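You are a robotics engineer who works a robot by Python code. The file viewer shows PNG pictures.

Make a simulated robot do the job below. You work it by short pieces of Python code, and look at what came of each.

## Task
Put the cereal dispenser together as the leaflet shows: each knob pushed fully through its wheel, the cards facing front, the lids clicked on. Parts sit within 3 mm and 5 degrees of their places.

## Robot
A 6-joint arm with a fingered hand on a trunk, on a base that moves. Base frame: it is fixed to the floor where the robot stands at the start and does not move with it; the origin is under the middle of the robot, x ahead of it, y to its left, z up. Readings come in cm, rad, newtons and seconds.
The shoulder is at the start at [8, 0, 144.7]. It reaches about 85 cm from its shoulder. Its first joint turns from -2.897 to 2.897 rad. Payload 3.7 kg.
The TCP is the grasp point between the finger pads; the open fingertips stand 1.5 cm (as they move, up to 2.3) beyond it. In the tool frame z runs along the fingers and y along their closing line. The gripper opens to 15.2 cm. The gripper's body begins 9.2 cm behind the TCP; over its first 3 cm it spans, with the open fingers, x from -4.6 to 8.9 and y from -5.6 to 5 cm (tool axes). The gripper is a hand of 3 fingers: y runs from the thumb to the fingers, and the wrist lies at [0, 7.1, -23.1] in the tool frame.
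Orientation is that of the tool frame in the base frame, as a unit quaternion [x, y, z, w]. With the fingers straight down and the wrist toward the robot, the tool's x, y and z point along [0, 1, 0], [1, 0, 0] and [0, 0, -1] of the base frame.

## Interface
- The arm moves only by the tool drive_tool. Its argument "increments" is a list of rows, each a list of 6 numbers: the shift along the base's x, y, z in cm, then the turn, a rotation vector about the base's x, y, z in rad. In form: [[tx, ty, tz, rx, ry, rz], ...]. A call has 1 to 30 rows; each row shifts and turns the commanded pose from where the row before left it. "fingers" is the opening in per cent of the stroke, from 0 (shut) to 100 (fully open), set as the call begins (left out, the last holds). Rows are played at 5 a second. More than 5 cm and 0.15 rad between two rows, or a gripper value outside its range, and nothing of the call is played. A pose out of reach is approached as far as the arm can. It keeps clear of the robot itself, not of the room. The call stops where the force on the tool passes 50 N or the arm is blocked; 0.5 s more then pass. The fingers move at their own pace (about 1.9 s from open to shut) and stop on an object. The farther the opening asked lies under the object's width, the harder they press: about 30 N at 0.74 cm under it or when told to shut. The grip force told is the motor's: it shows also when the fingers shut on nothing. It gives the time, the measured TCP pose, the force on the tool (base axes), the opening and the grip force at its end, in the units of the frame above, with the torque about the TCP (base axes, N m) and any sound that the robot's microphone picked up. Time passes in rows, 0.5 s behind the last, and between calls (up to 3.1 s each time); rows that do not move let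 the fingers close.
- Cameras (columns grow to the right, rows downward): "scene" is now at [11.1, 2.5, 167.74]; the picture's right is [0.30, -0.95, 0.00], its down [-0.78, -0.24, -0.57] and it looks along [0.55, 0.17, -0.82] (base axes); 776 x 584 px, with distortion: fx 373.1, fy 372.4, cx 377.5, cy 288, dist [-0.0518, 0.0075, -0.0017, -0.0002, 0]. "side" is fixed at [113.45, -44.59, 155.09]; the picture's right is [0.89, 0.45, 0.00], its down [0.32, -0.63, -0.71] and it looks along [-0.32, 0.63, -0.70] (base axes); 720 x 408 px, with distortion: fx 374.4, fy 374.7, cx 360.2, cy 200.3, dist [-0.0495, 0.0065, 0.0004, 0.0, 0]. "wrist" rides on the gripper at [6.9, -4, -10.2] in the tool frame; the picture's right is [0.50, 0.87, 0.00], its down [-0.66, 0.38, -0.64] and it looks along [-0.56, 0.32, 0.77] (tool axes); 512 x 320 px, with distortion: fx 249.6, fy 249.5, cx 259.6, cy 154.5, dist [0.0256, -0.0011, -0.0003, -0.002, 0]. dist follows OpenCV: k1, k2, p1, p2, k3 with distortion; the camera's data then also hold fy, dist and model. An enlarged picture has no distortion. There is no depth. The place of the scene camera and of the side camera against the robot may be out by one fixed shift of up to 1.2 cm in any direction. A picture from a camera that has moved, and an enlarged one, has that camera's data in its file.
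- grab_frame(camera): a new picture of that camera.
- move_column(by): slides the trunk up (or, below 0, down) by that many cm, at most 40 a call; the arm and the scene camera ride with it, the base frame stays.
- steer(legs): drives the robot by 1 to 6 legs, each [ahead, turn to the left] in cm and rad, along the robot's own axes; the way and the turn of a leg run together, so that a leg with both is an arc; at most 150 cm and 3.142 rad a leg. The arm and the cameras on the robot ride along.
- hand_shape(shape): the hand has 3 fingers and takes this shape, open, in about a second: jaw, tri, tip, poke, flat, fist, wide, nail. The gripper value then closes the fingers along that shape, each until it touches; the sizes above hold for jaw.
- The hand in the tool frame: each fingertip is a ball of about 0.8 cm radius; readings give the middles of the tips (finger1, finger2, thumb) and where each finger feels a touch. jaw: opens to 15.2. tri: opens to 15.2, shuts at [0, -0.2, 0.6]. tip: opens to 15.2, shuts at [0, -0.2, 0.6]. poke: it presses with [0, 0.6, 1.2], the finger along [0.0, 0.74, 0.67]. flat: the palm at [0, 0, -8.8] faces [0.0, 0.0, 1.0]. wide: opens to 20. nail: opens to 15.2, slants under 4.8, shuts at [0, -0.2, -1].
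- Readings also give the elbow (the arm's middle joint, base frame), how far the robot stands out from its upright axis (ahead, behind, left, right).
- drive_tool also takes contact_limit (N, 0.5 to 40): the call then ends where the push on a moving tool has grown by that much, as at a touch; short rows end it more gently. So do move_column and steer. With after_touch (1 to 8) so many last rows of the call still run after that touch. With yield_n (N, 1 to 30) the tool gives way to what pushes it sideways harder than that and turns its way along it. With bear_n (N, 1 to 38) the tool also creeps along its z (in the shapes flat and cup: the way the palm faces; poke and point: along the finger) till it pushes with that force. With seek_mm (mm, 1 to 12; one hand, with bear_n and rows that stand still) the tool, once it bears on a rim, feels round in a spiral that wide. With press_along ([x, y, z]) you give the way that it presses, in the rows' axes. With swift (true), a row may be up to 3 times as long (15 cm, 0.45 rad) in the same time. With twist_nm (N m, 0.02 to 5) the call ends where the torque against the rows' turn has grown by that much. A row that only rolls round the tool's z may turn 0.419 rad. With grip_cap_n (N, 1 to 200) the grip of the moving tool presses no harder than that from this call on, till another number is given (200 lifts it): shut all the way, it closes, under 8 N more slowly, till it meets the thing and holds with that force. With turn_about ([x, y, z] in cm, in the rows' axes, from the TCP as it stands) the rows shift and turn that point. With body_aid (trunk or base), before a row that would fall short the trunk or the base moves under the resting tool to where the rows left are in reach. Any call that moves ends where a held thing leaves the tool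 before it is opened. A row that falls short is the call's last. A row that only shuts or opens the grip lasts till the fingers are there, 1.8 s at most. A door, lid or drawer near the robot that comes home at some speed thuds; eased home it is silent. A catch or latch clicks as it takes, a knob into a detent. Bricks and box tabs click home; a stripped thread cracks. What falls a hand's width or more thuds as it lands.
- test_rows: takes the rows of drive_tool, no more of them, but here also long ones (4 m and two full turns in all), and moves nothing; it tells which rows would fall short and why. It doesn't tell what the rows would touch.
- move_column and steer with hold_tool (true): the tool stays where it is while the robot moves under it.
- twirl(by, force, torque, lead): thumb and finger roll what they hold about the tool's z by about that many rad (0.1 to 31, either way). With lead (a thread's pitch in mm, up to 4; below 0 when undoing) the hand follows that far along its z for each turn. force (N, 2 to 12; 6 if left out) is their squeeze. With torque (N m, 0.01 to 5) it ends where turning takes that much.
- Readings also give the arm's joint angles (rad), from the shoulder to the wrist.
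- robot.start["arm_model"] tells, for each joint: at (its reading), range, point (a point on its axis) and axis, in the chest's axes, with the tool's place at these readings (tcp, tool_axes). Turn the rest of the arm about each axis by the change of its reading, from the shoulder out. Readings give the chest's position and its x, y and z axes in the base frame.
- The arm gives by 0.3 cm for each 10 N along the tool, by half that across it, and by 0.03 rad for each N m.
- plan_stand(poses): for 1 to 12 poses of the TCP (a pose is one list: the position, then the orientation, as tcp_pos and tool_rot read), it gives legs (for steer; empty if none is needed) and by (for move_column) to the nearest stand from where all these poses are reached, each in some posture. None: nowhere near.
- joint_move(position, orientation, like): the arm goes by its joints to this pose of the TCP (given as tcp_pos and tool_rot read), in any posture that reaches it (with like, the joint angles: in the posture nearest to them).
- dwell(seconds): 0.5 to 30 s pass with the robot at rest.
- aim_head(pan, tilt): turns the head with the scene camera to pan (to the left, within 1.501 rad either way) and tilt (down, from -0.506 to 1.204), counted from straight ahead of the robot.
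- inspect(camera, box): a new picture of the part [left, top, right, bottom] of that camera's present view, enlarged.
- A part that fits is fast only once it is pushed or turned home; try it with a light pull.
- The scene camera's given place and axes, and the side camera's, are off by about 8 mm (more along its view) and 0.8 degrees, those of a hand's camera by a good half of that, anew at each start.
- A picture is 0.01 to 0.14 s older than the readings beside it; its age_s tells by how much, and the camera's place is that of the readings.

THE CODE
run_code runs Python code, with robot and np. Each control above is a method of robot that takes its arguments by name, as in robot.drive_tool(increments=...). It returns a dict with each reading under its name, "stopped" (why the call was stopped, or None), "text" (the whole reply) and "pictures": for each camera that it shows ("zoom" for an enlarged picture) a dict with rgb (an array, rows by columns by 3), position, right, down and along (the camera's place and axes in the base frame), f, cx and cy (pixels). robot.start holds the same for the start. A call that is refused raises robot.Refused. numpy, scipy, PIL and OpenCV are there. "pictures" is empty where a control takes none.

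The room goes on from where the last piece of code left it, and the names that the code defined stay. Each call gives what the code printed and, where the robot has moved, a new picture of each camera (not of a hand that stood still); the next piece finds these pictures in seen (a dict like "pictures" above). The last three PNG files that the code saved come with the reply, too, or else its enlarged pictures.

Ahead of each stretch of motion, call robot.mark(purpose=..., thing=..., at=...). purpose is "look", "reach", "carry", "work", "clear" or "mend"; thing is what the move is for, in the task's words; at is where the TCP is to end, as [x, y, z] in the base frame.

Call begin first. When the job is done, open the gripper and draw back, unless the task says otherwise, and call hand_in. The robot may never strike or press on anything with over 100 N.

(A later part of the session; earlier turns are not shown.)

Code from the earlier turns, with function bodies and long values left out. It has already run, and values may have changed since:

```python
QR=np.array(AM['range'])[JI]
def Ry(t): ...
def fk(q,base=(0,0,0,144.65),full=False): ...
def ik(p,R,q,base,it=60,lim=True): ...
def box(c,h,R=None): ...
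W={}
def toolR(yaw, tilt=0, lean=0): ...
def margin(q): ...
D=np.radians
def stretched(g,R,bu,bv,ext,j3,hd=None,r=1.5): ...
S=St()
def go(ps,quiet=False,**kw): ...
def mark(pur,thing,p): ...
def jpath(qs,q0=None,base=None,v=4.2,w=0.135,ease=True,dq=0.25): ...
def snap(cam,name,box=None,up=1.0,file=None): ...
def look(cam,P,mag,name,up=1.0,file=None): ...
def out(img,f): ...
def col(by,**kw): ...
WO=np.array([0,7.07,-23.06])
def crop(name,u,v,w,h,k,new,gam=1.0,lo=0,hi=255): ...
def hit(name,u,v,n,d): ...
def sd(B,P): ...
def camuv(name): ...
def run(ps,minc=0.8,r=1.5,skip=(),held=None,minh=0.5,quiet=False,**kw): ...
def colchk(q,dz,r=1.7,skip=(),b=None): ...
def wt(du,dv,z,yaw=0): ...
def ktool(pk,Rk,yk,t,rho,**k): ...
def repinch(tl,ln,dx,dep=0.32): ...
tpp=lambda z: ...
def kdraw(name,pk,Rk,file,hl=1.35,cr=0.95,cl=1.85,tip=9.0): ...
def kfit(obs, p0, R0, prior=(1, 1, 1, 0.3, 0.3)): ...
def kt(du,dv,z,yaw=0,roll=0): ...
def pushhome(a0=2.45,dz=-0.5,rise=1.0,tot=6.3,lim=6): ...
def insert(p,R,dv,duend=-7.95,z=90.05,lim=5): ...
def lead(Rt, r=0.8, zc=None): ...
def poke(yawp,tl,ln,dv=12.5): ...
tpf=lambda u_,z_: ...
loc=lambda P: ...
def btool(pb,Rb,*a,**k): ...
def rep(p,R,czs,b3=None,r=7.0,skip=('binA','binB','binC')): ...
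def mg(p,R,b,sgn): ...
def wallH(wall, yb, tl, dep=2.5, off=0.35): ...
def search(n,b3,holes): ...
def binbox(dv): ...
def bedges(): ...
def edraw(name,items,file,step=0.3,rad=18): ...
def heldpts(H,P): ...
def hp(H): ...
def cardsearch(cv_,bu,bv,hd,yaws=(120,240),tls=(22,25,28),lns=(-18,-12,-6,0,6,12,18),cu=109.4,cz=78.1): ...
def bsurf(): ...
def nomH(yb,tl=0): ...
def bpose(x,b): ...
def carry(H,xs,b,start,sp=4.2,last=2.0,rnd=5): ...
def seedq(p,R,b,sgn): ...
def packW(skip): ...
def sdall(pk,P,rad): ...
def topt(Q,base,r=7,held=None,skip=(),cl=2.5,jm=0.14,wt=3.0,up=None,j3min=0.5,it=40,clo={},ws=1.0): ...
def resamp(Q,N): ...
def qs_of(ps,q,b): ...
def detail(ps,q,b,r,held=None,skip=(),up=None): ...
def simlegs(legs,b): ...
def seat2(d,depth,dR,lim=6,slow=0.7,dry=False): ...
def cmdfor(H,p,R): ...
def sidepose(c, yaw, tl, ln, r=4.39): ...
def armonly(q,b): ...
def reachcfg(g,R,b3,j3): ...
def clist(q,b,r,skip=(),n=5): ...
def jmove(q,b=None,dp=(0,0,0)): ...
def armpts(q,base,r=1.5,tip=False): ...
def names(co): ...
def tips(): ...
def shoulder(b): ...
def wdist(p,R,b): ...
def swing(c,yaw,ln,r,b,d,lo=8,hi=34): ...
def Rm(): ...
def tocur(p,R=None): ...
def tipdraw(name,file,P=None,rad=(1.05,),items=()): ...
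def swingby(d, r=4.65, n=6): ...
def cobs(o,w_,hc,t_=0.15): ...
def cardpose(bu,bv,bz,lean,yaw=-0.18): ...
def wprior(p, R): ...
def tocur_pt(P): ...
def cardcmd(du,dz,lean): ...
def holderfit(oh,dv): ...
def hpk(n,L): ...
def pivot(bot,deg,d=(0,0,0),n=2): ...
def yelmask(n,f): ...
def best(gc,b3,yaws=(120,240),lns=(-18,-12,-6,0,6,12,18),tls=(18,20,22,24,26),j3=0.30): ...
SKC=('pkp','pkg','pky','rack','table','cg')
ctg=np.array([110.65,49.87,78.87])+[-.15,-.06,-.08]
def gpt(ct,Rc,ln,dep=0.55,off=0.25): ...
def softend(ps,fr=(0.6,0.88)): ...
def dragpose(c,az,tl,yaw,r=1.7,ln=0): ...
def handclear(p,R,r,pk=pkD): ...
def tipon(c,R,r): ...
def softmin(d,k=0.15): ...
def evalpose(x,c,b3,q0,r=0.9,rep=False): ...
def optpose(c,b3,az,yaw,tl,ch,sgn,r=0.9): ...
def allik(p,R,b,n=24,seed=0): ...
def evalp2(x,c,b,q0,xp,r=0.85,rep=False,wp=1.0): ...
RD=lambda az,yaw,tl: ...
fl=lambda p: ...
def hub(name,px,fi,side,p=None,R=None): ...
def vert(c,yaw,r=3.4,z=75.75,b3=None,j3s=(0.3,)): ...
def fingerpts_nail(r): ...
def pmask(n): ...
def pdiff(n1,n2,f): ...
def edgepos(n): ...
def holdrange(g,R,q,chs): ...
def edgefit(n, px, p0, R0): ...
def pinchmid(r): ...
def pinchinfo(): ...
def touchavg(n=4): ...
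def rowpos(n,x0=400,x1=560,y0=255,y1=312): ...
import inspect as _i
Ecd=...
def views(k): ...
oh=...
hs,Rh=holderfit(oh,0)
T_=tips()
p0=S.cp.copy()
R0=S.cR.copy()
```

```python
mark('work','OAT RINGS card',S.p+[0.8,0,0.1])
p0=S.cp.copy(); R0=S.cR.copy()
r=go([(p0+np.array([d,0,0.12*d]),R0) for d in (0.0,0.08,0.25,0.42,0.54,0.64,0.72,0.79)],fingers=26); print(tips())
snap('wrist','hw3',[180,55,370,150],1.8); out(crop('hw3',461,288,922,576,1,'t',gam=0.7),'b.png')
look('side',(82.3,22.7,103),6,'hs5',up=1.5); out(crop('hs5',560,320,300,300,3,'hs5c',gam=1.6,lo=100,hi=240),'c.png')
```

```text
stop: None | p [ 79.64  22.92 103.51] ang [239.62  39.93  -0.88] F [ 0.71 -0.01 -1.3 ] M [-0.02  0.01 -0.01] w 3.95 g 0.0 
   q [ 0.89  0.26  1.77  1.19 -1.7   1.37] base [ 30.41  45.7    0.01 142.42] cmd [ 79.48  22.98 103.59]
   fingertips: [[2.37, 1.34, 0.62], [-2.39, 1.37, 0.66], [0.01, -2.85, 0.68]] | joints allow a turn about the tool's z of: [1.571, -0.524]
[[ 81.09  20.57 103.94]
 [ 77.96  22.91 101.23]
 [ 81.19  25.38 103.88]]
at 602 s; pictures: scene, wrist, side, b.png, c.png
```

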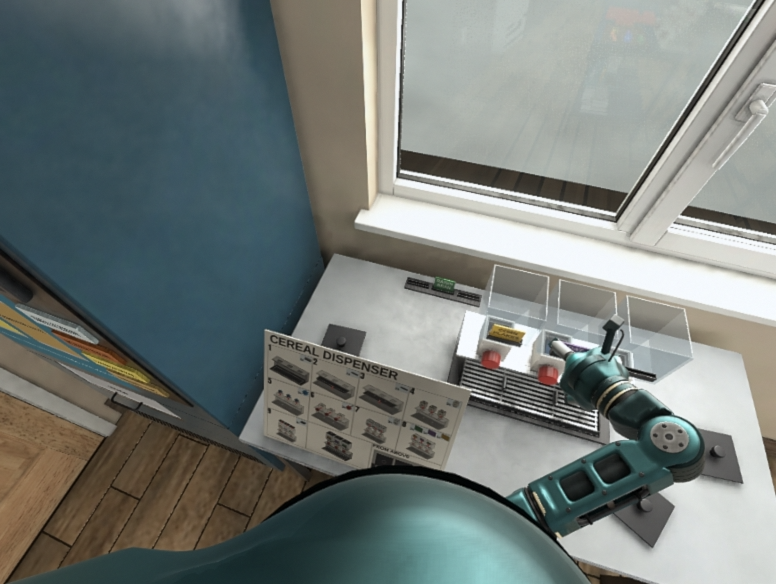

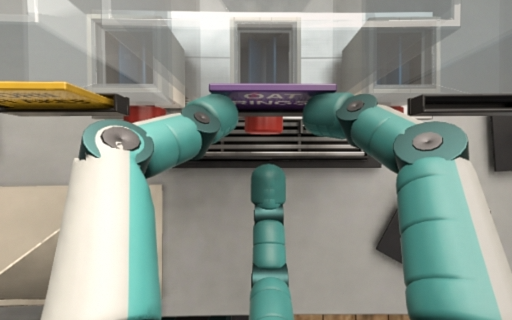

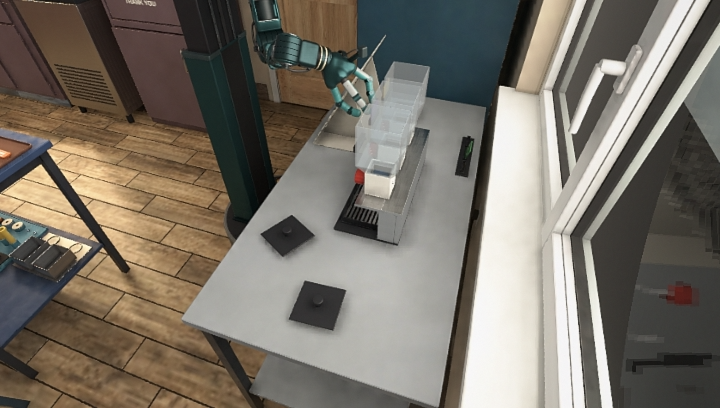

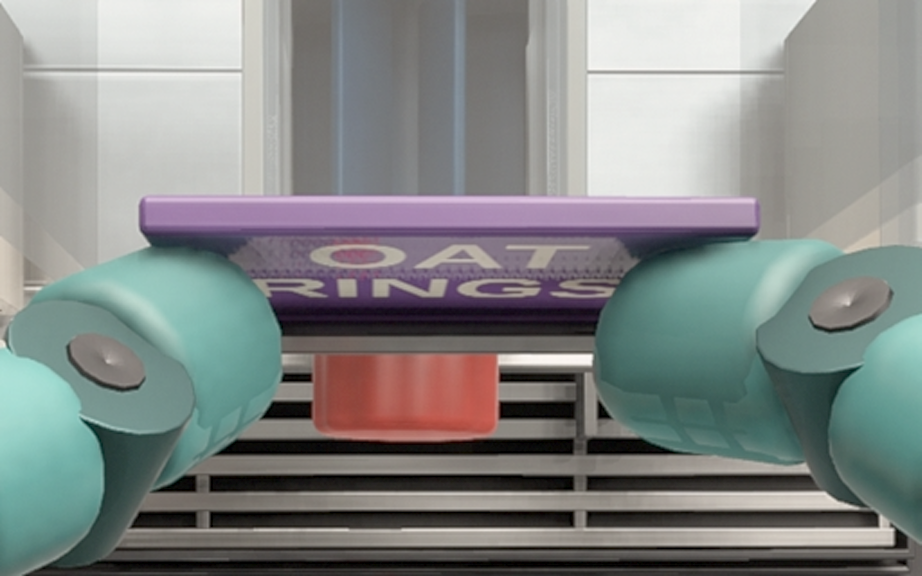

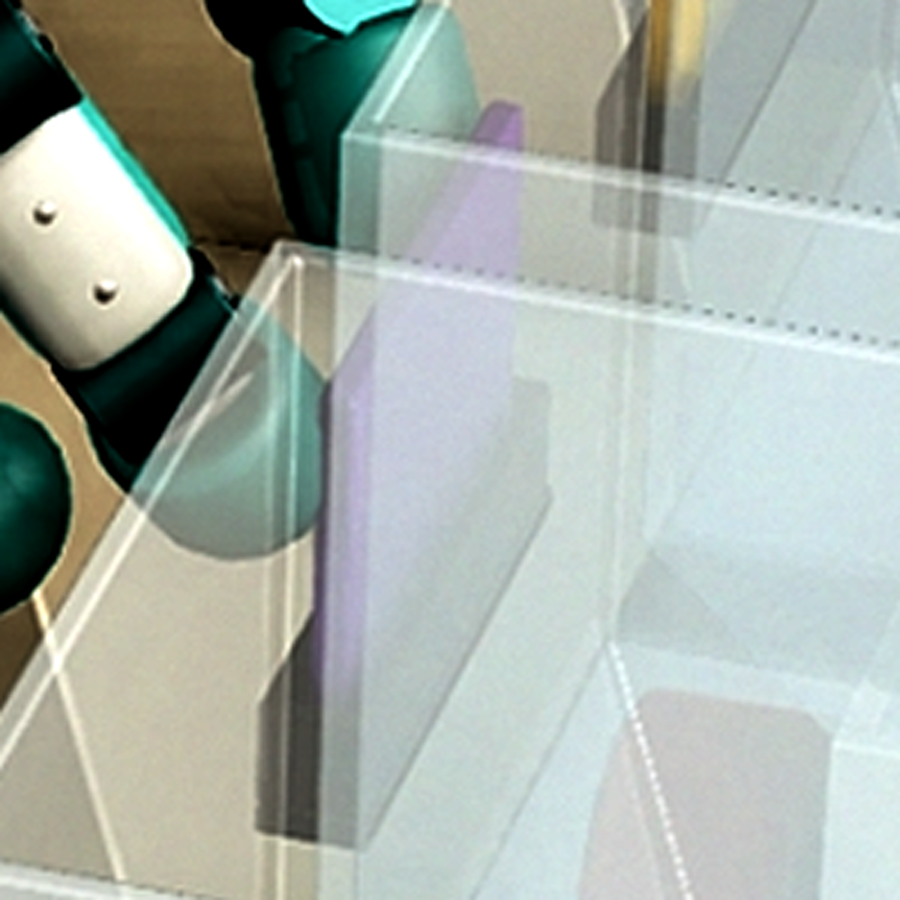

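```python
a=hit('hs5c',523,112,[0,1,0],25.88); b=hit('hs5c',512,380,[0,1,0],25.88); print(a,b,np.degrees(np.arctan2(b[0]-a[0],a[2]-b[2])))
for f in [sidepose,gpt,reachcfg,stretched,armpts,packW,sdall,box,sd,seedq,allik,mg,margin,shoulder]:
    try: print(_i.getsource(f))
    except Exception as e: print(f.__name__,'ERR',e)
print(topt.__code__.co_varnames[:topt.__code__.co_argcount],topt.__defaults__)
print(SKC,ctg)
for k,B in W.items(): print(k,[np.round(x,2) if np.size(x)<4 else '' for x in B])
```

```text
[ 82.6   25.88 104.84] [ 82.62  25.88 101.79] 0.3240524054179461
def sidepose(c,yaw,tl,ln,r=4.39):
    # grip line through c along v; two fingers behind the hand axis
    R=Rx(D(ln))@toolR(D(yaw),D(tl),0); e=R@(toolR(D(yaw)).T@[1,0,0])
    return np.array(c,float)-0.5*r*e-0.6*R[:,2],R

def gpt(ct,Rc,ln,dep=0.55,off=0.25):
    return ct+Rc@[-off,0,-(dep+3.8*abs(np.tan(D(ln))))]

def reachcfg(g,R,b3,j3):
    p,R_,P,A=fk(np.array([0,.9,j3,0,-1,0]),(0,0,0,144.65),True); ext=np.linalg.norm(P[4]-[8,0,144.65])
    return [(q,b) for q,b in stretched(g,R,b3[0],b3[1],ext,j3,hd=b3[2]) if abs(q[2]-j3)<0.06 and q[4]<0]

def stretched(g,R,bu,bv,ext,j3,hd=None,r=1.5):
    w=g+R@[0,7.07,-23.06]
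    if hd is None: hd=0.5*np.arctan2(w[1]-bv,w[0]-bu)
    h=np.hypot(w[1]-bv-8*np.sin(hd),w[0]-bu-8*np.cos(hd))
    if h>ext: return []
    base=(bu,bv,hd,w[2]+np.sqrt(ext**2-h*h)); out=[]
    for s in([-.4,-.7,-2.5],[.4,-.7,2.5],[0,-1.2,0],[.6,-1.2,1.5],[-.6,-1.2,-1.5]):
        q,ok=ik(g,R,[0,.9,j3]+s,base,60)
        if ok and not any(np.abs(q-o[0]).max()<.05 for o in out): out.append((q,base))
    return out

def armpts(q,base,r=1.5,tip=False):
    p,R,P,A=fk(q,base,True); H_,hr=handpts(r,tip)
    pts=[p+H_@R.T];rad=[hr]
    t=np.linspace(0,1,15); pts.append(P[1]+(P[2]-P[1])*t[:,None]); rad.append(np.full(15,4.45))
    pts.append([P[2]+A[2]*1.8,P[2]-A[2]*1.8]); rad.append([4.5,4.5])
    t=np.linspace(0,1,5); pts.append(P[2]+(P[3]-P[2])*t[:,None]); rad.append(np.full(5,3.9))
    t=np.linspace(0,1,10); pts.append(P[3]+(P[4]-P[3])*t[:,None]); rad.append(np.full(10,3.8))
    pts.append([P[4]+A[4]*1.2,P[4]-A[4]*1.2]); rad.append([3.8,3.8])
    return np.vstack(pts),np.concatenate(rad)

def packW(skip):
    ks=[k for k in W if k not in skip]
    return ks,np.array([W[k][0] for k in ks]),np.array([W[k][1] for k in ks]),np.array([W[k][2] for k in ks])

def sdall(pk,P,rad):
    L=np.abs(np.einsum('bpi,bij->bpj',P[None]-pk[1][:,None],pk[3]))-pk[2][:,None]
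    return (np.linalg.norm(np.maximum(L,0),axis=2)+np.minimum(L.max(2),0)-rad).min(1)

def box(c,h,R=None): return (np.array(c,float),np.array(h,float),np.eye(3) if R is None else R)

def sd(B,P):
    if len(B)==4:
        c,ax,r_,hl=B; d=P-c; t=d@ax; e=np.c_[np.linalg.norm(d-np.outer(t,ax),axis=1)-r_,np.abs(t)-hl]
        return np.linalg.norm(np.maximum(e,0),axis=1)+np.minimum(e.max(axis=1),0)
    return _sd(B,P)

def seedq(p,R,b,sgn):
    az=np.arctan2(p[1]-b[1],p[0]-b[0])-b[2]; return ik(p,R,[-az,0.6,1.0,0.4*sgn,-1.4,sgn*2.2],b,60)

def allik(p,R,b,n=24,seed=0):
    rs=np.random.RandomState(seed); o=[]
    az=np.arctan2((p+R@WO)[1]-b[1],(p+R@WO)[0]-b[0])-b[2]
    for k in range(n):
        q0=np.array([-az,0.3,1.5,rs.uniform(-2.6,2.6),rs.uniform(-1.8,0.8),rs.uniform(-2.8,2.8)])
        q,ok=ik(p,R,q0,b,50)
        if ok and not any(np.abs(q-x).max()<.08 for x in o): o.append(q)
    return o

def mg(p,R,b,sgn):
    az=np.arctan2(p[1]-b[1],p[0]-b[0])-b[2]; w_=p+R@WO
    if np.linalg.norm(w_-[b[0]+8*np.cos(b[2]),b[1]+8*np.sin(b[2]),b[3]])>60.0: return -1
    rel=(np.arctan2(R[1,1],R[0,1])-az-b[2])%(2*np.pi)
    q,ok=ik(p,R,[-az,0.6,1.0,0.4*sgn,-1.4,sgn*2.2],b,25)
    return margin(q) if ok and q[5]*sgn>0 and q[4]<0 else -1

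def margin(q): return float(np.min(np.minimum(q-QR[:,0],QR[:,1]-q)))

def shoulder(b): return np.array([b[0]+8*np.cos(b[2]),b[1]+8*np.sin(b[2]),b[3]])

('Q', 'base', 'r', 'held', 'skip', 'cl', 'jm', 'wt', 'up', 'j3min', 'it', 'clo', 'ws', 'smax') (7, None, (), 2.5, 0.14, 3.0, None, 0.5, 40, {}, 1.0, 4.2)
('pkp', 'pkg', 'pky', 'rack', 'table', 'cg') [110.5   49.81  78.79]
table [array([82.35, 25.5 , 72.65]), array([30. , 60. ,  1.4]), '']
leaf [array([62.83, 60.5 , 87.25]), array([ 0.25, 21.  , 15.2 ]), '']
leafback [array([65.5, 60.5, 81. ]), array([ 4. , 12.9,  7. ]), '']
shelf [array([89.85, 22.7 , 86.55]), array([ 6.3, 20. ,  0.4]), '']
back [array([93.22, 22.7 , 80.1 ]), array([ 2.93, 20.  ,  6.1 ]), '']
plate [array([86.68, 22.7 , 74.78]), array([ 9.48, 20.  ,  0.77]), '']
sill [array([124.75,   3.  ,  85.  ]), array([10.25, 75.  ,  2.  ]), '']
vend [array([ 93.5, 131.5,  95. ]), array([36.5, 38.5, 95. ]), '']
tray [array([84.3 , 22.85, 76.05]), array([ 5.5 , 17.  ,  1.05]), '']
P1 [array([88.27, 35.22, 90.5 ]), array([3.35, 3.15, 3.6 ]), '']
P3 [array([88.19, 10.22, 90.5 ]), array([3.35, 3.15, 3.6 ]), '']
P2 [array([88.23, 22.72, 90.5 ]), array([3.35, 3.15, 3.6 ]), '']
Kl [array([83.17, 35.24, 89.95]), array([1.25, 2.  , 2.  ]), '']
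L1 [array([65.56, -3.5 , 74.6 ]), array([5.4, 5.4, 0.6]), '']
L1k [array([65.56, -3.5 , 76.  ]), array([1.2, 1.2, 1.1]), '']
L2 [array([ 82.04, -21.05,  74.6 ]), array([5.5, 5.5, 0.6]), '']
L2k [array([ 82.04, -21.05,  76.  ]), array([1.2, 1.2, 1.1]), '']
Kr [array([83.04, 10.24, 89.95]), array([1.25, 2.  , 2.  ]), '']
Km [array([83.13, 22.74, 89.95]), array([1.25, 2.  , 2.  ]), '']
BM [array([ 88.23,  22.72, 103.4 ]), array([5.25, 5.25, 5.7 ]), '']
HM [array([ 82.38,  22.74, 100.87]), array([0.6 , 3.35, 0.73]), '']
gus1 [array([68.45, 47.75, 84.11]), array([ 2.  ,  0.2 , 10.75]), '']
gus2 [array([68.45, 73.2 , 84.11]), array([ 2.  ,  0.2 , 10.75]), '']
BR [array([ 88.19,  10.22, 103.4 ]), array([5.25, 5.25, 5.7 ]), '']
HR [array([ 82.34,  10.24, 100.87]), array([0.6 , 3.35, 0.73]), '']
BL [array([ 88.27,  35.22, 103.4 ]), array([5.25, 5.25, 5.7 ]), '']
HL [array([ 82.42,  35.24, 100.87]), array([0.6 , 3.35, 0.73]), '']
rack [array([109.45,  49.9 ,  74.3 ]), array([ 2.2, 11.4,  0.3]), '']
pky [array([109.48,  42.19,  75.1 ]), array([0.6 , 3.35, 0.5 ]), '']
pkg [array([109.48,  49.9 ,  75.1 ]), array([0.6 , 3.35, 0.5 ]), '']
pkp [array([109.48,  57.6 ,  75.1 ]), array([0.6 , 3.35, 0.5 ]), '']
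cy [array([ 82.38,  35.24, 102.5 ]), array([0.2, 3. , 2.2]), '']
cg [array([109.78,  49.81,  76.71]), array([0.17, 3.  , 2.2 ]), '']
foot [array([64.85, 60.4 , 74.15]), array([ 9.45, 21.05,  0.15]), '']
at 602 s; pictures: none, as the robot has not moved
```

```python
W['cp']=box((82.45,22.86,102.55),(0.2,3,2.2))
Rc=Ry(D(19))
res=[]
for tl in (17,19,21,23,25,27,30):
  for ln in (0,-2,-4,-6,-8):
    c=gpt(ctg,Rc,ln,0.6,0.0); g,R=sidepose(c,240,tl,ln)
    for j3 in (0.3,):
      for q,b in reachcfg(g,R,S.base[:3],j3):
        cl=clist(q,b,4.7,skip=SKC,n=3); res.append((cl[0][1],tl,ln,round(b[3],1),np.round(q,2),cl))
for x in sorted(res,key=lambda x:-x[0])[:24]: print(x)
look('scene',ctg,6,'gc1',up=1.5); look('side',ctg,6,'gs1',up=1.5)
for n,f in (('gc1','a.png'),('gs1','b.png')): edraw(n,[(Ecd,ctg,Rc,(255,0,0))],f,rad=12)
```

```text
(0.6, 23, -6, np.float64(118.0), array([ 0.01,  1.1 ,  0.3 ,  0.75, -0.81,  1.56]), [('leaf', 0.6), ('BL', 1.1), ('sill', 3.1)])
(0.6, 23, -8, np.float64(118.1), array([-0.01,  1.1 ,  0.3 ,  0.71, -0.79,  1.57]), [('leaf', 0.6), ('BL', 1.7), ('sill', 2.9)])
(0.6, 25, -6, np.float64(119.3), array([ 0.01,  1.07,  0.3 ,  0.8 , -0.76,  1.49]), [('leaf', 0.6), ('BL', 0.9), ('HL', 3.3)])
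(0.6, 25, -8, np.float64(119.4), array([-0.01,  1.07,  0.3 ,  0.76, -0.75,  1.5 ]), [('leaf', 0.6), ('BL', 1.5), ('sill', 3.3)])
(0.5, 23, -4, np.float64(117.9), array([ 0.02,  1.1 ,  0.3 ,  0.79, -0.82,  1.54]), [('leaf', 0.5), ('BL', 0.5), ('HL', 2.8)])
(0.4, 25, -4, np.float64(119.2), array([ 0.02,  1.07,  0.31,  0.84, -0.78,  1.47]), [('BL', 0.4), ('leaf', 0.5), ('HL', 2.8)])
(0.3, 21, -8, np.float64(116.5), array([-0.01,  1.14,  0.3 ,  0.66, -0.84,  1.64]), [('leaf', 0.3), ('BL', 2.0), ('sill', 2.6)])
(0.3, 27, -4, np.float64(120.3), array([ 0.02,  1.04,  0.3 ,  0.9 , -0.74,  1.39]), [('leaf', 0.3), ('BL', 0.4), ('HL', 2.8)])
(0.3, 27, -6, np.float64(120.4), array([ 0.01,  1.04,  0.3 ,  0.86, -0.72,  1.41]), [('leaf', 0.3), ('BL', 1.0), ('HL', 3.3)])
(0.3, 27, -8, np.float64(120.5), array([-0.  ,  1.04,  0.31,  0.81, -0.71,  1.43]), [('leaf', 0.3), ('BL', 1.5), ('sill', 3.6)])
(0.2, 21, -6, np.float64(116.4), array([ 0.01,  1.14,  0.3 ,  0.71, -0.86,  1.62]), [('leaf', 0.2), ('BL', 1.4), ('sill', 2.7)])
(0.1, 21, -4, np.float64(116.2), array([ 0.02,  1.14,  0.3 ,  0.75, -0.87,  1.61]), [('leaf', 0.1), ('BL', 0.9), ('sill', 2.9)])
(-0.0, 21, -2, np.float64(116.0), array([ 0.03,  1.14,  0.3 ,  0.79, -0.88,  1.6 ]), [('leaf', -0.0), ('BL', 0.2), ('HL', 2.3)])
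(-0.0, 23, -2, np.float64(117.6), array([ 0.03,  1.11,  0.3 ,  0.84, -0.84,  1.53]), [('BL', -0.0), ('leaf', 0.4), ('HL', 2.3)])
(-0.1, 25, -2, np.float64(119.0), array([ 0.03,  1.07,  0.3 ,  0.89, -0.79,  1.46]), [('BL', -0.1), ('leaf', 0.5), ('HL', 2.3)])
(-0.1, 27, -2, np.float64(120.1), array([ 0.03,  1.05,  0.3 ,  0.94, -0.76,  1.38]), [('BL', -0.1), ('leaf', 0.2), ('HL', 2.3)])
(-0.1, 30, -6, np.float64(121.7), array([ 0.01,  1.  ,  0.3 ,  0.94, -0.67,  1.29]), [('leaf', -0.1), ('BL', 1.3), ('P1', 2.9)])
(-0.1, 30, -8, np.float64(121.8), array([-0.  ,  1.  ,  0.3 ,  0.9 , -0.65,  1.31]), [('leaf', -0.1), ('BL', 1.8), ('P1', 3.5)])
(-0.2, 19, -8, np.float64(114.6), array([-0.01,  1.18,  0.3 ,  0.62, -0.9 ,  1.71]), [('leaf', -0.2), ('BL', 2.1), ('sill', 2.3)])
(-0.2, 30, -2, np.float64(121.4), array([ 0.03,  1.01,  0.3 ,  1.03, -0.71,  1.27]), [('leaf', -0.2), ('BL', 0.2), ('P1', 1.8)])
(-0.2, 30, -4, np.float64(121.5), array([ 0.02,  1.  ,  0.3 ,  0.99, -0.69,  1.28]), [('leaf', -0.2), ('BL', 0.7), ('P1', 2.4)])
(-0.3, 19, -6, np.float64(114.4), array([ 0.  ,  1.18,  0.3 ,  0.66, -0.91,  1.69]), [('leaf', -0.3), ('BL', 1.6), ('sill', 2.4)])
(-0.4, 19, -4, np.float64(114.2), array([ 0.02,  1.18,  0.3 ,  0.71, -0.93,  1.68]), [('leaf', -0.4), ('BL', 0.9), ('sill', 2.6)])
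(-0.4, 21, 0, np.float64(115.7), array([ 0.04,  1.15,  0.31,  0.83, -0.9 ,  1.59]), [('BL', -0.4), ('leaf', -0.2), ('HL', 1.8)])
at 602 s; pictures: a.png, b.png
```

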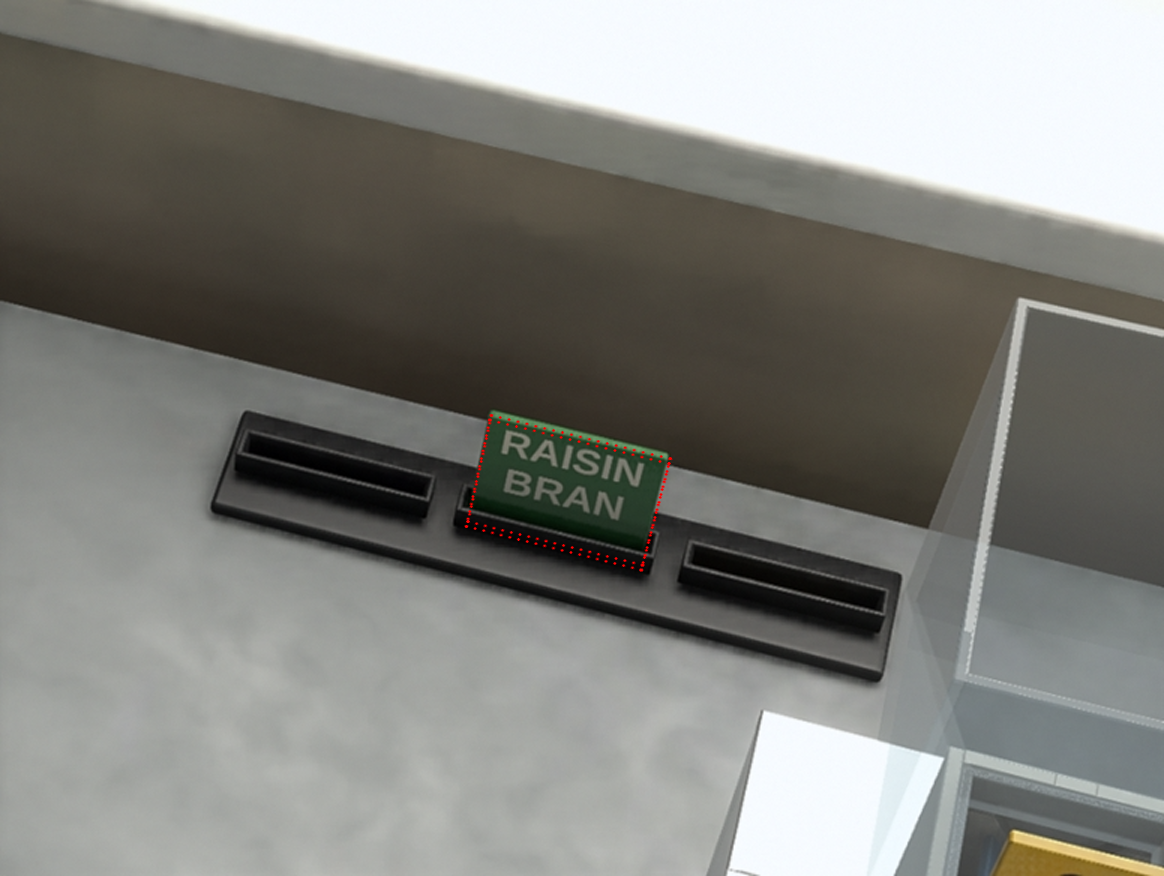

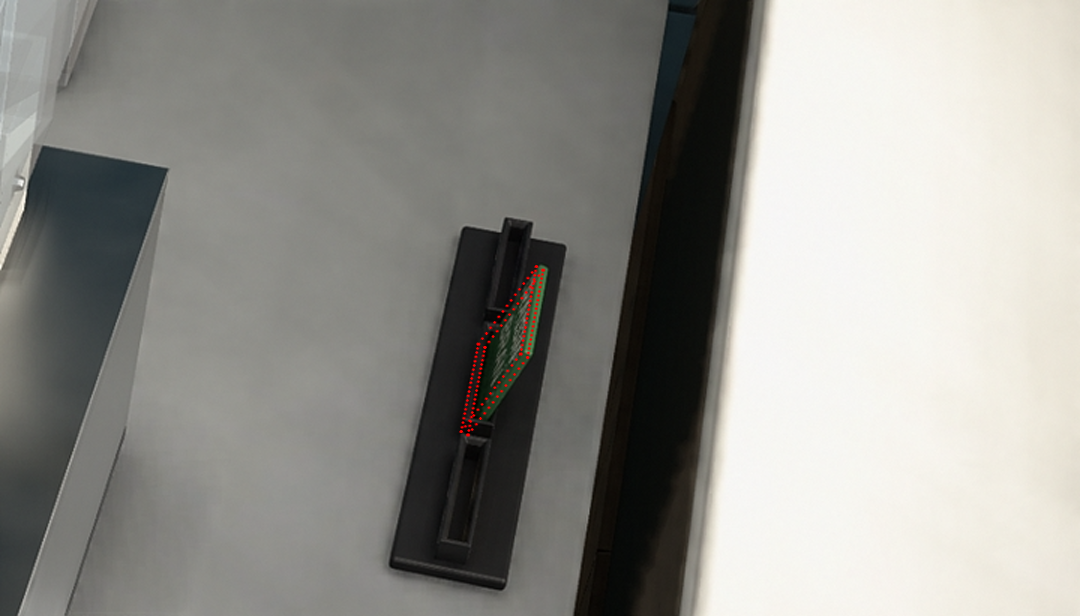

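```python
print(QR)
for j3 in (0.3,0.25,0.2,0.16):
  for tl,ln in ((23,-6),(24,-6),(25,-6),(24,-5)):
    c=gpt(ctg,Rc,ln,0.55,0.0); g,R=sidepose(c,240,tl,ln)
    for q,b in reachcfg(g,R,S.base[:3],j3):
        print(j3,tl,ln,round(b[3],1),np.round(q,2),clist(q,b,4.7,skip=SKC,n=3))
c=gpt(ctg,Rc,-6,0.55,0.0); g,R=sidepose(c,240,24,-6); q,b=reachcfg(g,R,S.base[:3],0.3)[0]
P,rad=armpts(q,b,4.7,True); d=sd(W['leaf'],P)-rad; i=np.argsort(d)[:4]; print(P[i],rad[i],d[i]); print(fk(q,b,True)[2])
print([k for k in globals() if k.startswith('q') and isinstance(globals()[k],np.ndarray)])
```

```text
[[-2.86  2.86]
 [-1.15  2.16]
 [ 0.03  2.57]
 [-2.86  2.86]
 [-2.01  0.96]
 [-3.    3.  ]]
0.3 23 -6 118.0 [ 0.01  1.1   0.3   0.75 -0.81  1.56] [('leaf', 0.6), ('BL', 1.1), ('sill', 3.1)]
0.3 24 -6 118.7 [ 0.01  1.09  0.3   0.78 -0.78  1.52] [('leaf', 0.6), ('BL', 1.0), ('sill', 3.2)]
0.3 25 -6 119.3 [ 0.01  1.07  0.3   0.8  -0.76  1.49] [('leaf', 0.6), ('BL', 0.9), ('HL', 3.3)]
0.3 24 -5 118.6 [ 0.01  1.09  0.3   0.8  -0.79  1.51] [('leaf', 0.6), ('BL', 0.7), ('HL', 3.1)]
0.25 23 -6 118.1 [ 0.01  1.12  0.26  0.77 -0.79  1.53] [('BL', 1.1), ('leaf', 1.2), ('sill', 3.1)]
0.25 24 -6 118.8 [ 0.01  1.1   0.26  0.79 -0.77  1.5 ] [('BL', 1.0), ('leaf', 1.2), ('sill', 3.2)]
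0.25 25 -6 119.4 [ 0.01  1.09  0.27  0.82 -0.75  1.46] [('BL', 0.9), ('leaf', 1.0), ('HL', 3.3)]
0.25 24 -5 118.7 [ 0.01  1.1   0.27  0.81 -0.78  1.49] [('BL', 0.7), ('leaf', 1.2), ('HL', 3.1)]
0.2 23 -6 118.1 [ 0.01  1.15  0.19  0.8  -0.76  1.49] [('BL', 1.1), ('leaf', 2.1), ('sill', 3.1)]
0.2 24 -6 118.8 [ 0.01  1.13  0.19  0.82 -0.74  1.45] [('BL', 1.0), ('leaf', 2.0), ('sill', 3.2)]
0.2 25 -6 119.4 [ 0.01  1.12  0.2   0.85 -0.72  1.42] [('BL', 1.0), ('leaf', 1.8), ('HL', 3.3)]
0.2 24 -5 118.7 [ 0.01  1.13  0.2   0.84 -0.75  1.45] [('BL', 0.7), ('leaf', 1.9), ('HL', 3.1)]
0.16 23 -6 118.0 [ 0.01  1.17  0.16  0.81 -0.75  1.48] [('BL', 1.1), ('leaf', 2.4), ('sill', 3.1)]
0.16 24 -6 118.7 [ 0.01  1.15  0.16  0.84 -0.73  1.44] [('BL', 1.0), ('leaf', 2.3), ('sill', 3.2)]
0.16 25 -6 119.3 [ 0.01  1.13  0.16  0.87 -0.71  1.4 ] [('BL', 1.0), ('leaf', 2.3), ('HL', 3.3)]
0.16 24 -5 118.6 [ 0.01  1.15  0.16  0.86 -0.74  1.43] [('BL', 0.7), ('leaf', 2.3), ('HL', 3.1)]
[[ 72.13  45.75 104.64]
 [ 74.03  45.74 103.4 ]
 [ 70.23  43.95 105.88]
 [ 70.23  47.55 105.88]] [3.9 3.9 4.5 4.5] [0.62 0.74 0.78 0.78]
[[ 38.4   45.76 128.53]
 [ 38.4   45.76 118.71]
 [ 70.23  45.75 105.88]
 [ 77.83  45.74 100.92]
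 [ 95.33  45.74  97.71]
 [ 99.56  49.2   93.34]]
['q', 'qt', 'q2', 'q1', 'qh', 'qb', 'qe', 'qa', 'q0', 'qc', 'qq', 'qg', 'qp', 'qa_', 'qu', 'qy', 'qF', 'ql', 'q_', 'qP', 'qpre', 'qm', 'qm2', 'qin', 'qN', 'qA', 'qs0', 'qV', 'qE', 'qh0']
at 602 s; pictures: none, as the robot has not moved
```

```python
TL,LN=24,-6
cG=gpt(ctg,Rc,LN,0.55,0.0); gG,RG=sidepose(cG,240,TL,LN)
(qG,bG)=reachcfg(gG,RG,S.base[:3],0.275)[0]; print(qG,bG,clist(qG,bG,4.7,skip=SKC,n=3))
b=S.base
pH,RH=fk(qG,b); print('hover',pH)
# near pose with a bent elbow
w_=pH+RH@WO; dirn=(w_-shoulder(b))/np.linalg.norm(w_-shoulder(b))
pN=pH-1.6*dirn+[0,0,0.6]; qN,ok=ik(pN,RH,qG+[0,-.15,.3,0,0,0],b,60); print(pN,qN,ok)
p1=S.cp+[-2.2,0,1.2]; q1,ok=ik(p1,S.cR,S.q,b); print(q1,ok)
qm,ok=ik(np.array([80,34,117.]),RD(0,240,40) if False else toolR(D(240),D(40),0),q1,b,60); print(qm,ok)
qm2,ok=ik(np.array([97,49,112.]),toolR(D(240),D(32),0),qN,b,60); print(qm2,ok)
Q=topt(resamp([q1,qm,qm2,qN],14),b,4.7,None,(),3.0,0.14,3.0,None,0.5)
print(type(Q),np.shape(Q))
ps=[(S.cp+np.array([-0.5,0,0.1]),S.cR),(p1,S.cR)]+jpath(list(Q[1:]),q0=Q[0],base=b,ease=False)
detail(ps,S.q,b,4.7)
```

```text
[ 0.01  1.1   0.28  0.79 -0.77  1.51] (np.float64(30.407397811068194), np.float64(45.70328697530316), np.float64(0.006205978257274591), np.float64(118.76103521771915)) [('leaf', 1.0), ('BL', 1.0), ('sill', 3.2)]
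hover [107.94  49.77 101.21]
[106.44  49.77 102.37] [ 0.01  0.91  0.73  0.64 -0.98  1.73] True
[ 0.94  0.24  1.86  1.23 -1.77  1.41] True
[ 0.64  0.33  2.31  1.14 -1.78  2.  ] True
[ 0.07  0.56  1.71  0.66 -1.39  2.03] True
<class 'numpy.ndarray'> (14, 6)
[ 79.   23.  103.7] yaw 246 tilt 40 m 0.29 j3 1.79  (0.49, 'cp') 
[ 77.3  23.  104.8] yaw 246 tilt 40 m 0.24 j3 1.86  (2.2, 'cp') 
[ 76.8  25.4 107.9] yaw 245 tilt 38 m 0.20 j3 2.00  (2.94, 'BM') 
[ 77.5  28.  110.7] yaw 245 tilt 37 m 0.19 j3 2.10  (3.05, 'BM') 
[ 79.3  30.8 112.8] yaw 245 tilt 36 m 0.20 j3 2.13  (3.55, 'BM') 
[ 81.6  33.5 114.6] yaw 245 tilt 35 m 0.22 j3 2.11  (4.65, 'BL') 
[ 84.3  36.2 115.6] yaw 245 tilt 33 m 0.26 j3 2.05  (3.32, 'BL') 
[ 87.3  38.7 116. ] yaw 244 tilt 32 m 0.31 j3 1.95  (3.05, 'BL') 
[ 90.4  41.  115.5] yaw 242 tilt 30 m 0.37 j3 1.83  (2.92, 'BL') 
[ 93.5  43.1 114.1] yaw 240 tilt 28 m 0.44 j3 1.68  (3.14, 'BL') 
[ 96.5  44.7 112.2] yaw 239 tilt 26 m 0.52 j3 1.51  (3.81, 'BL') 
[ 99.4  46.1 109.9] yaw 239 tilt 24 m 0.62 j3 1.33  (4.7, 'BL') 
[102.2  47.4 107.3] yaw 239 tilt 22 m 0.73 j3 1.14  (5.89, 'BL') 
[104.7  48.7 104.6] yaw 241 tilt 22 m 0.88 j3 0.92  (8.09, 'BL') 
[106.4  49.8 102.4] yaw 243 tilt 25 m 0.70 j3 0.73  (9.07, 'BL')
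at 602 s; pictures: none, as the robot has not moved
```

```python
mark('clear','OAT RINGS card',p1)
r=run([(S.cp+np.array([-0.4,0,0.05]),S.cR),(S.cp+np.array([-1.3,0,0.45]),S.cR),(p1,S.cR)],minc=-0.5,r=2.9,quiet=True)
mark('reach','RAISIN BRAN card',gG)
ps=softend(jpath(list(Q[1:]),base=S.base))
r=run(ps,minc=1.5,r=4.7,fingers=51)
r=jmove(qG)
print(colchk(S.q,bG[3]-S.base[3],4.7,SKC))
look('side',(82.3,22.7,103),6,'hs5',up=1.5); out(crop('hs5',560,320,300,300,3,'hs5c',gam=1.6,lo=100,hi=240),'c.png')
```

```text
rows 3 bad [] margin 0.24 jump 0.04 clear (0.64, 'cp', 0)  q [ 0.94  0.24  1.86  1.23 -1.77  1.41]
 rows 16 bad [] margin 0.19 jump 0.21 clear (2.77, 'BM', 0)  q [ 0.01  0.91  0.73  0.64 -0.98  1.73]
stop: None | p [106.64  49.7  102.35] ang [239.98  23.9   -6.15] F [0.23 0.17 0.8 ] M [ 0.01 -0.03 -0.02] w 7.62 g 0.1 
   q [ 0.01  0.92  0.7   0.64 -0.97  1.72] base [ 30.41  45.7    0.01 142.42] cmd [106.44  49.77 102.37]
   fingertips: [[4.04, 2.25, 0.67], [-4.09, 2.36, 0.54], [0.01, -4.68, 0.66]] | joints allow a turn about the tool's z of: [0.873, -0.349]
stop: None | p [107.98  49.78 101.09] ang [240.08  24.26  -5.97] F [-1.5   0.14 -0.3 ] M [-0.01 -0.03 -0.02] w 7.62 g 0.0 
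   q [ 0.01  1.09  0.27  0.8  -0.77  1.49] base [ 30.41  45.7    0.01 142.44] cmd [107.94  49.77 101.2 ]
   fingertips: [[4.04, 2.25, 0.67], [-4.09, 2.36, 0.54], [0.01, -4.68, 0.66]]
(0.88, 'BL', np.float64(-22.7))
at 608 s; pictures: scene, wrist, side, c.png
```

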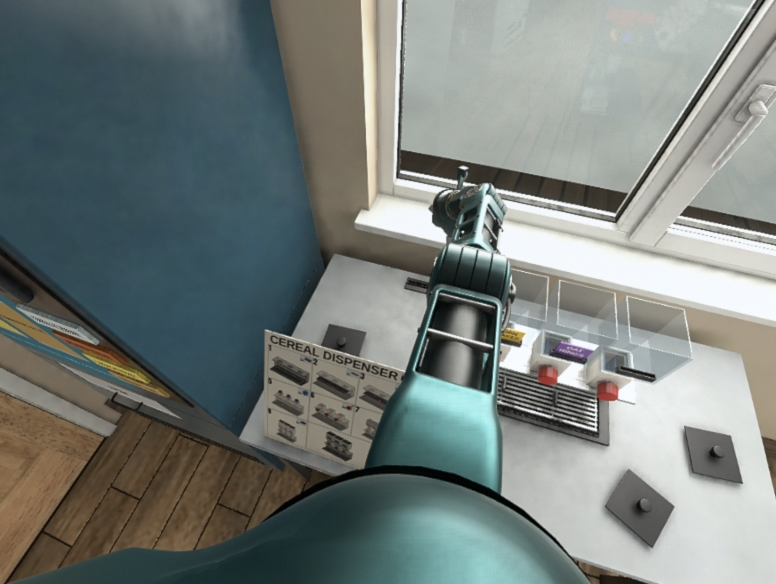

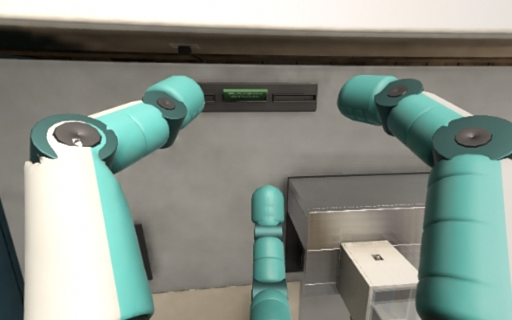

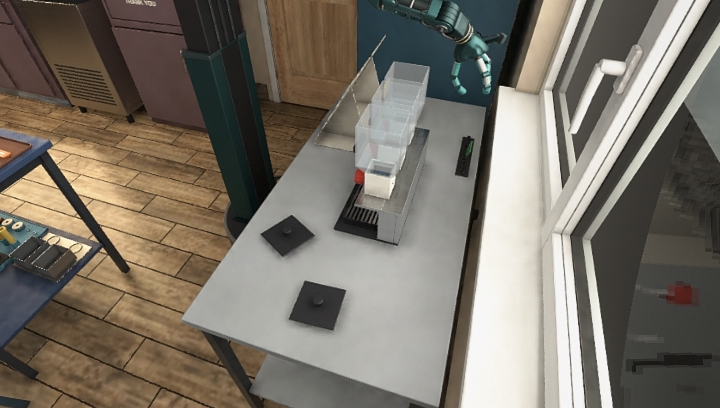

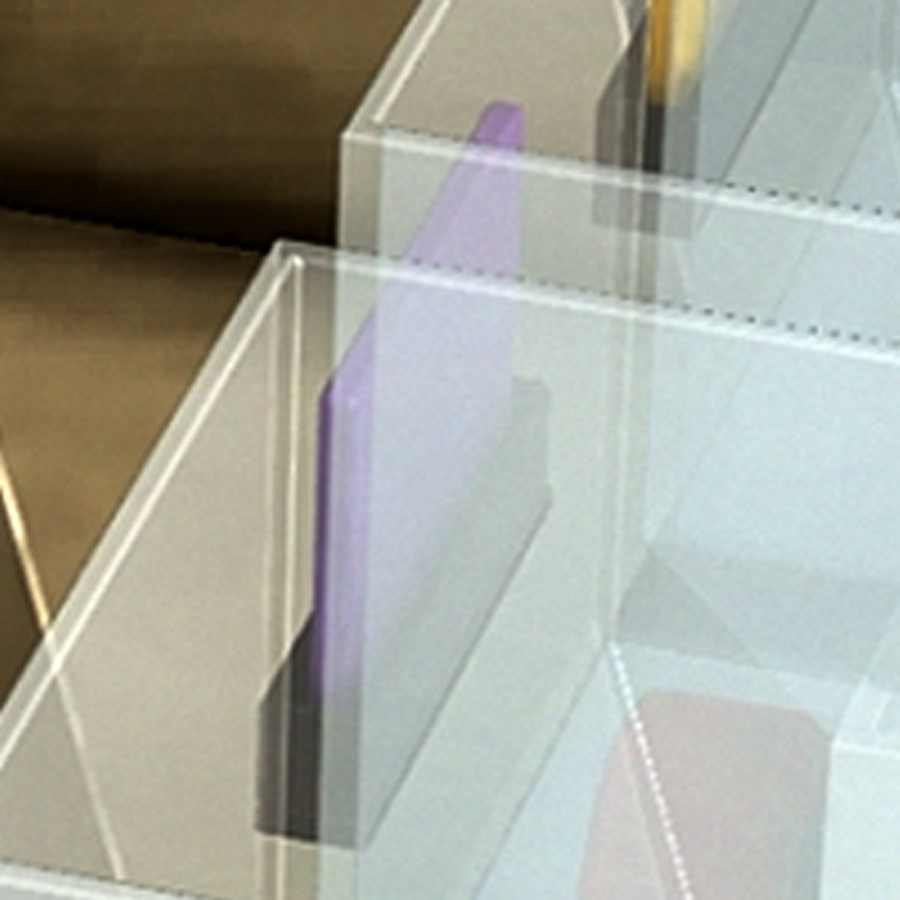

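```python
dz=(gG[2]+2.6)-S.p[2]; print(dz,colchk(S.q,dz,4.7,SKC))
r=col(dz)
print(tips(),pinchmid(4.39),cG)
snap('wrist','gw2',[170,40,370,165],1.8); edraw('gw2',[(Ecd,ctg,Rc,(255,0,0))],'a.png',rad=14)
look('side',ctg+[0,0,1],6,'gs2',up=1.5); tipdraw('gs2','b.png',items=[(Ecd,ctg,Rc,(255,0,0))])
look('side',(76,43,103),4,'gs2b',up=1.5,file='c.png')
```

```text
-20.943100999067084 (0.88, 'BL', np.float64(-20.9))
stop: None | p [107.98  49.69  80.35] ang [240.05  24.28  -6.  ] F [0.42 0.74 0.1 ] M [ 0.    0.01 -0.01] w 7.62 g 0.1 
   q [ 0.01  1.1   0.27  0.8  -0.76  1.49] base [ 30.41  45.7    0.01 121.68] cmd [107.94  49.77  80.26]
   fingertips: [[4.04, 2.25, 0.67], [-4.09, 2.36, 0.54], [0.01, -4.68, 0.66]]
[[110.42  45.78  81.13]
 [103.9   49.43  77.93]
 [110.39  53.76  80.28]] [110.23  49.73  80.7 ] [110.19  49.81  77.89]
at 611 s; pictures: scene, wrist, side, a.png, b.png, c.png
```

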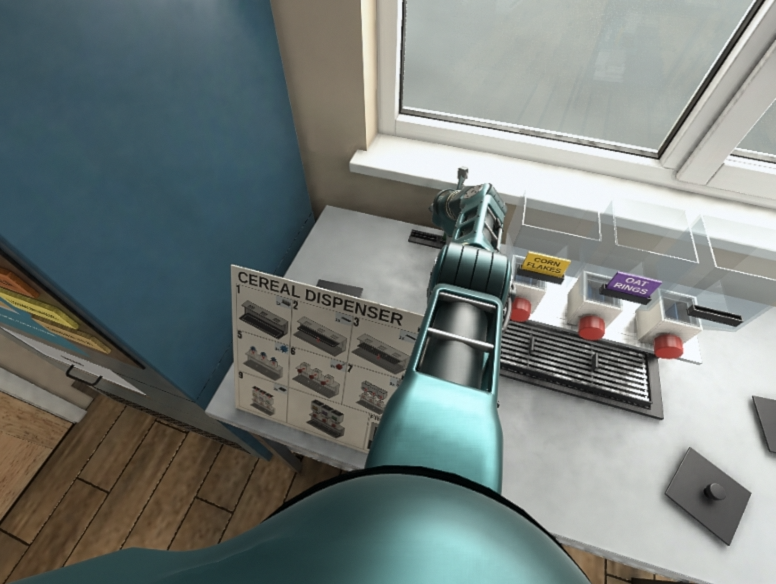

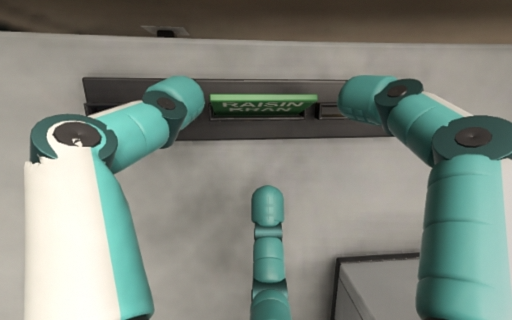

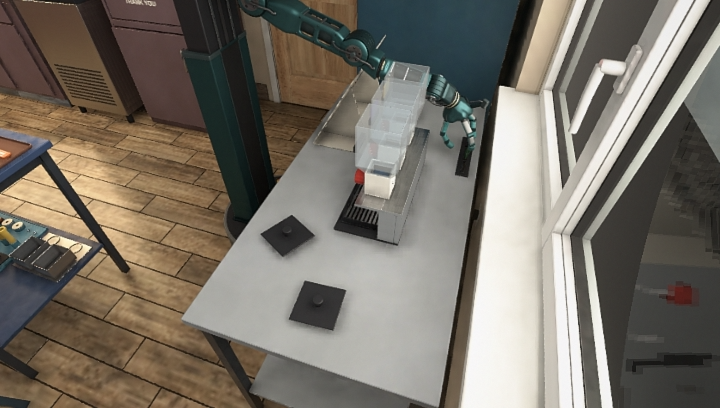

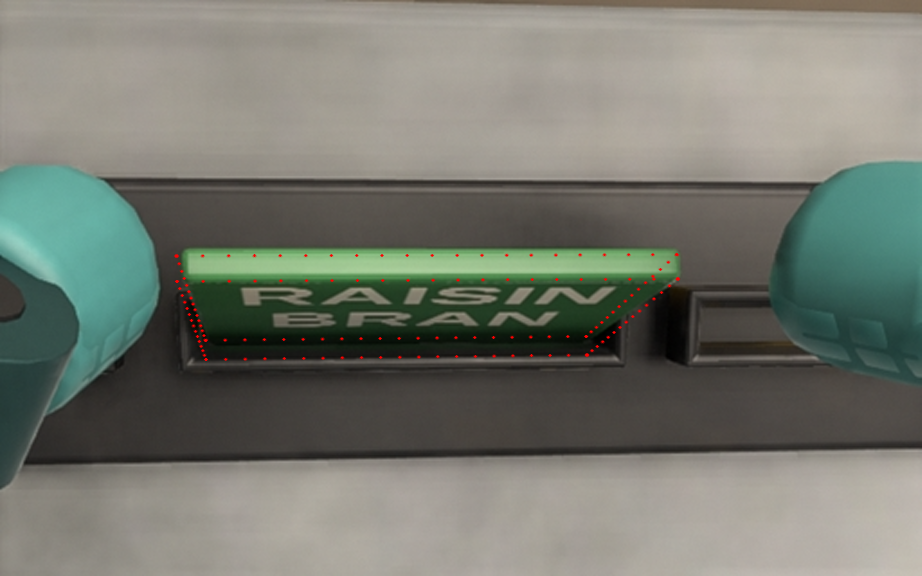

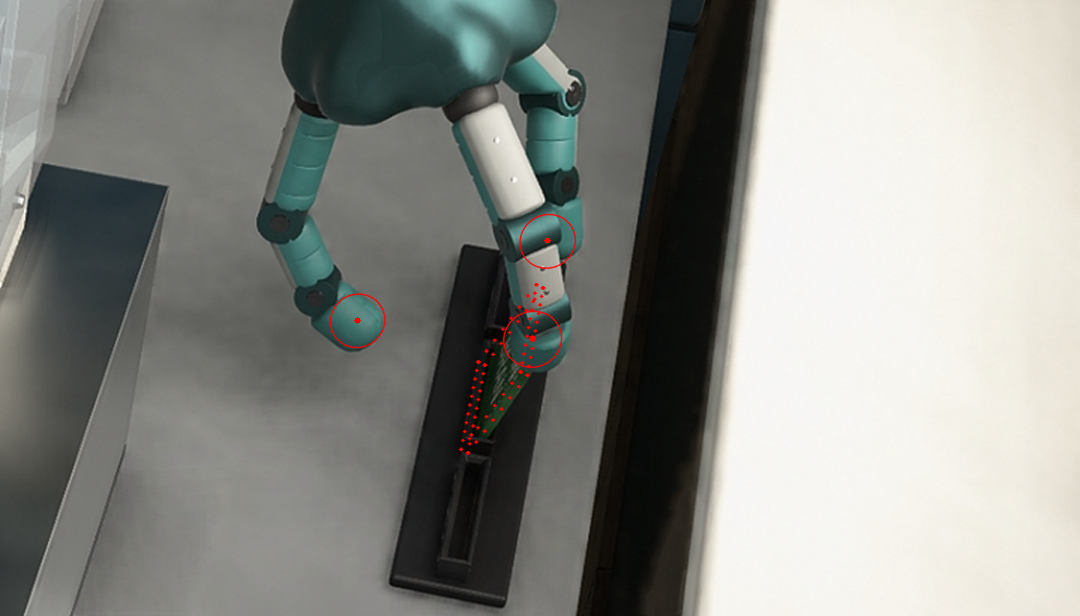

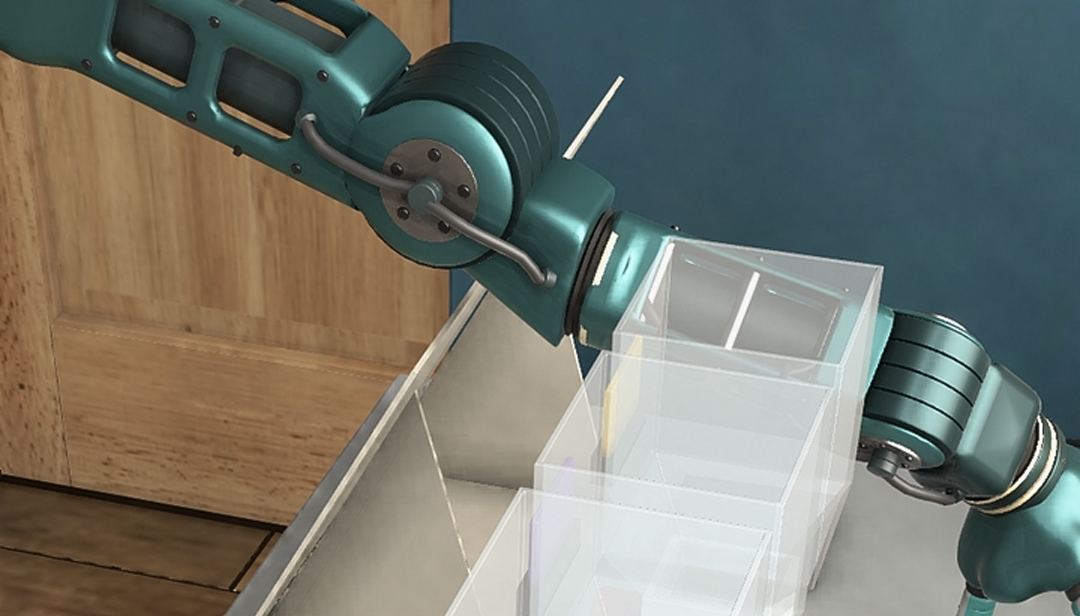

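```python
snap('wrist','gw3',[195,80,275,130],1.8); edraw('gw3',[(Ecd,ctg,Rc,(255,0,0))],None); out(crop('gw3',461,288,922,576,1,'t',gam=0.6),'a.png')
snap('wrist','gw4',[260,80,340,130],1.8); out(crop('gw4',461,288,922,576,1,'t',gam=0.6),'b.png')
print(camuv('gw3')['position'])
```

```text
[111.2   51.55  92.76]
at 611 s; pictures: a.png, b.png
```

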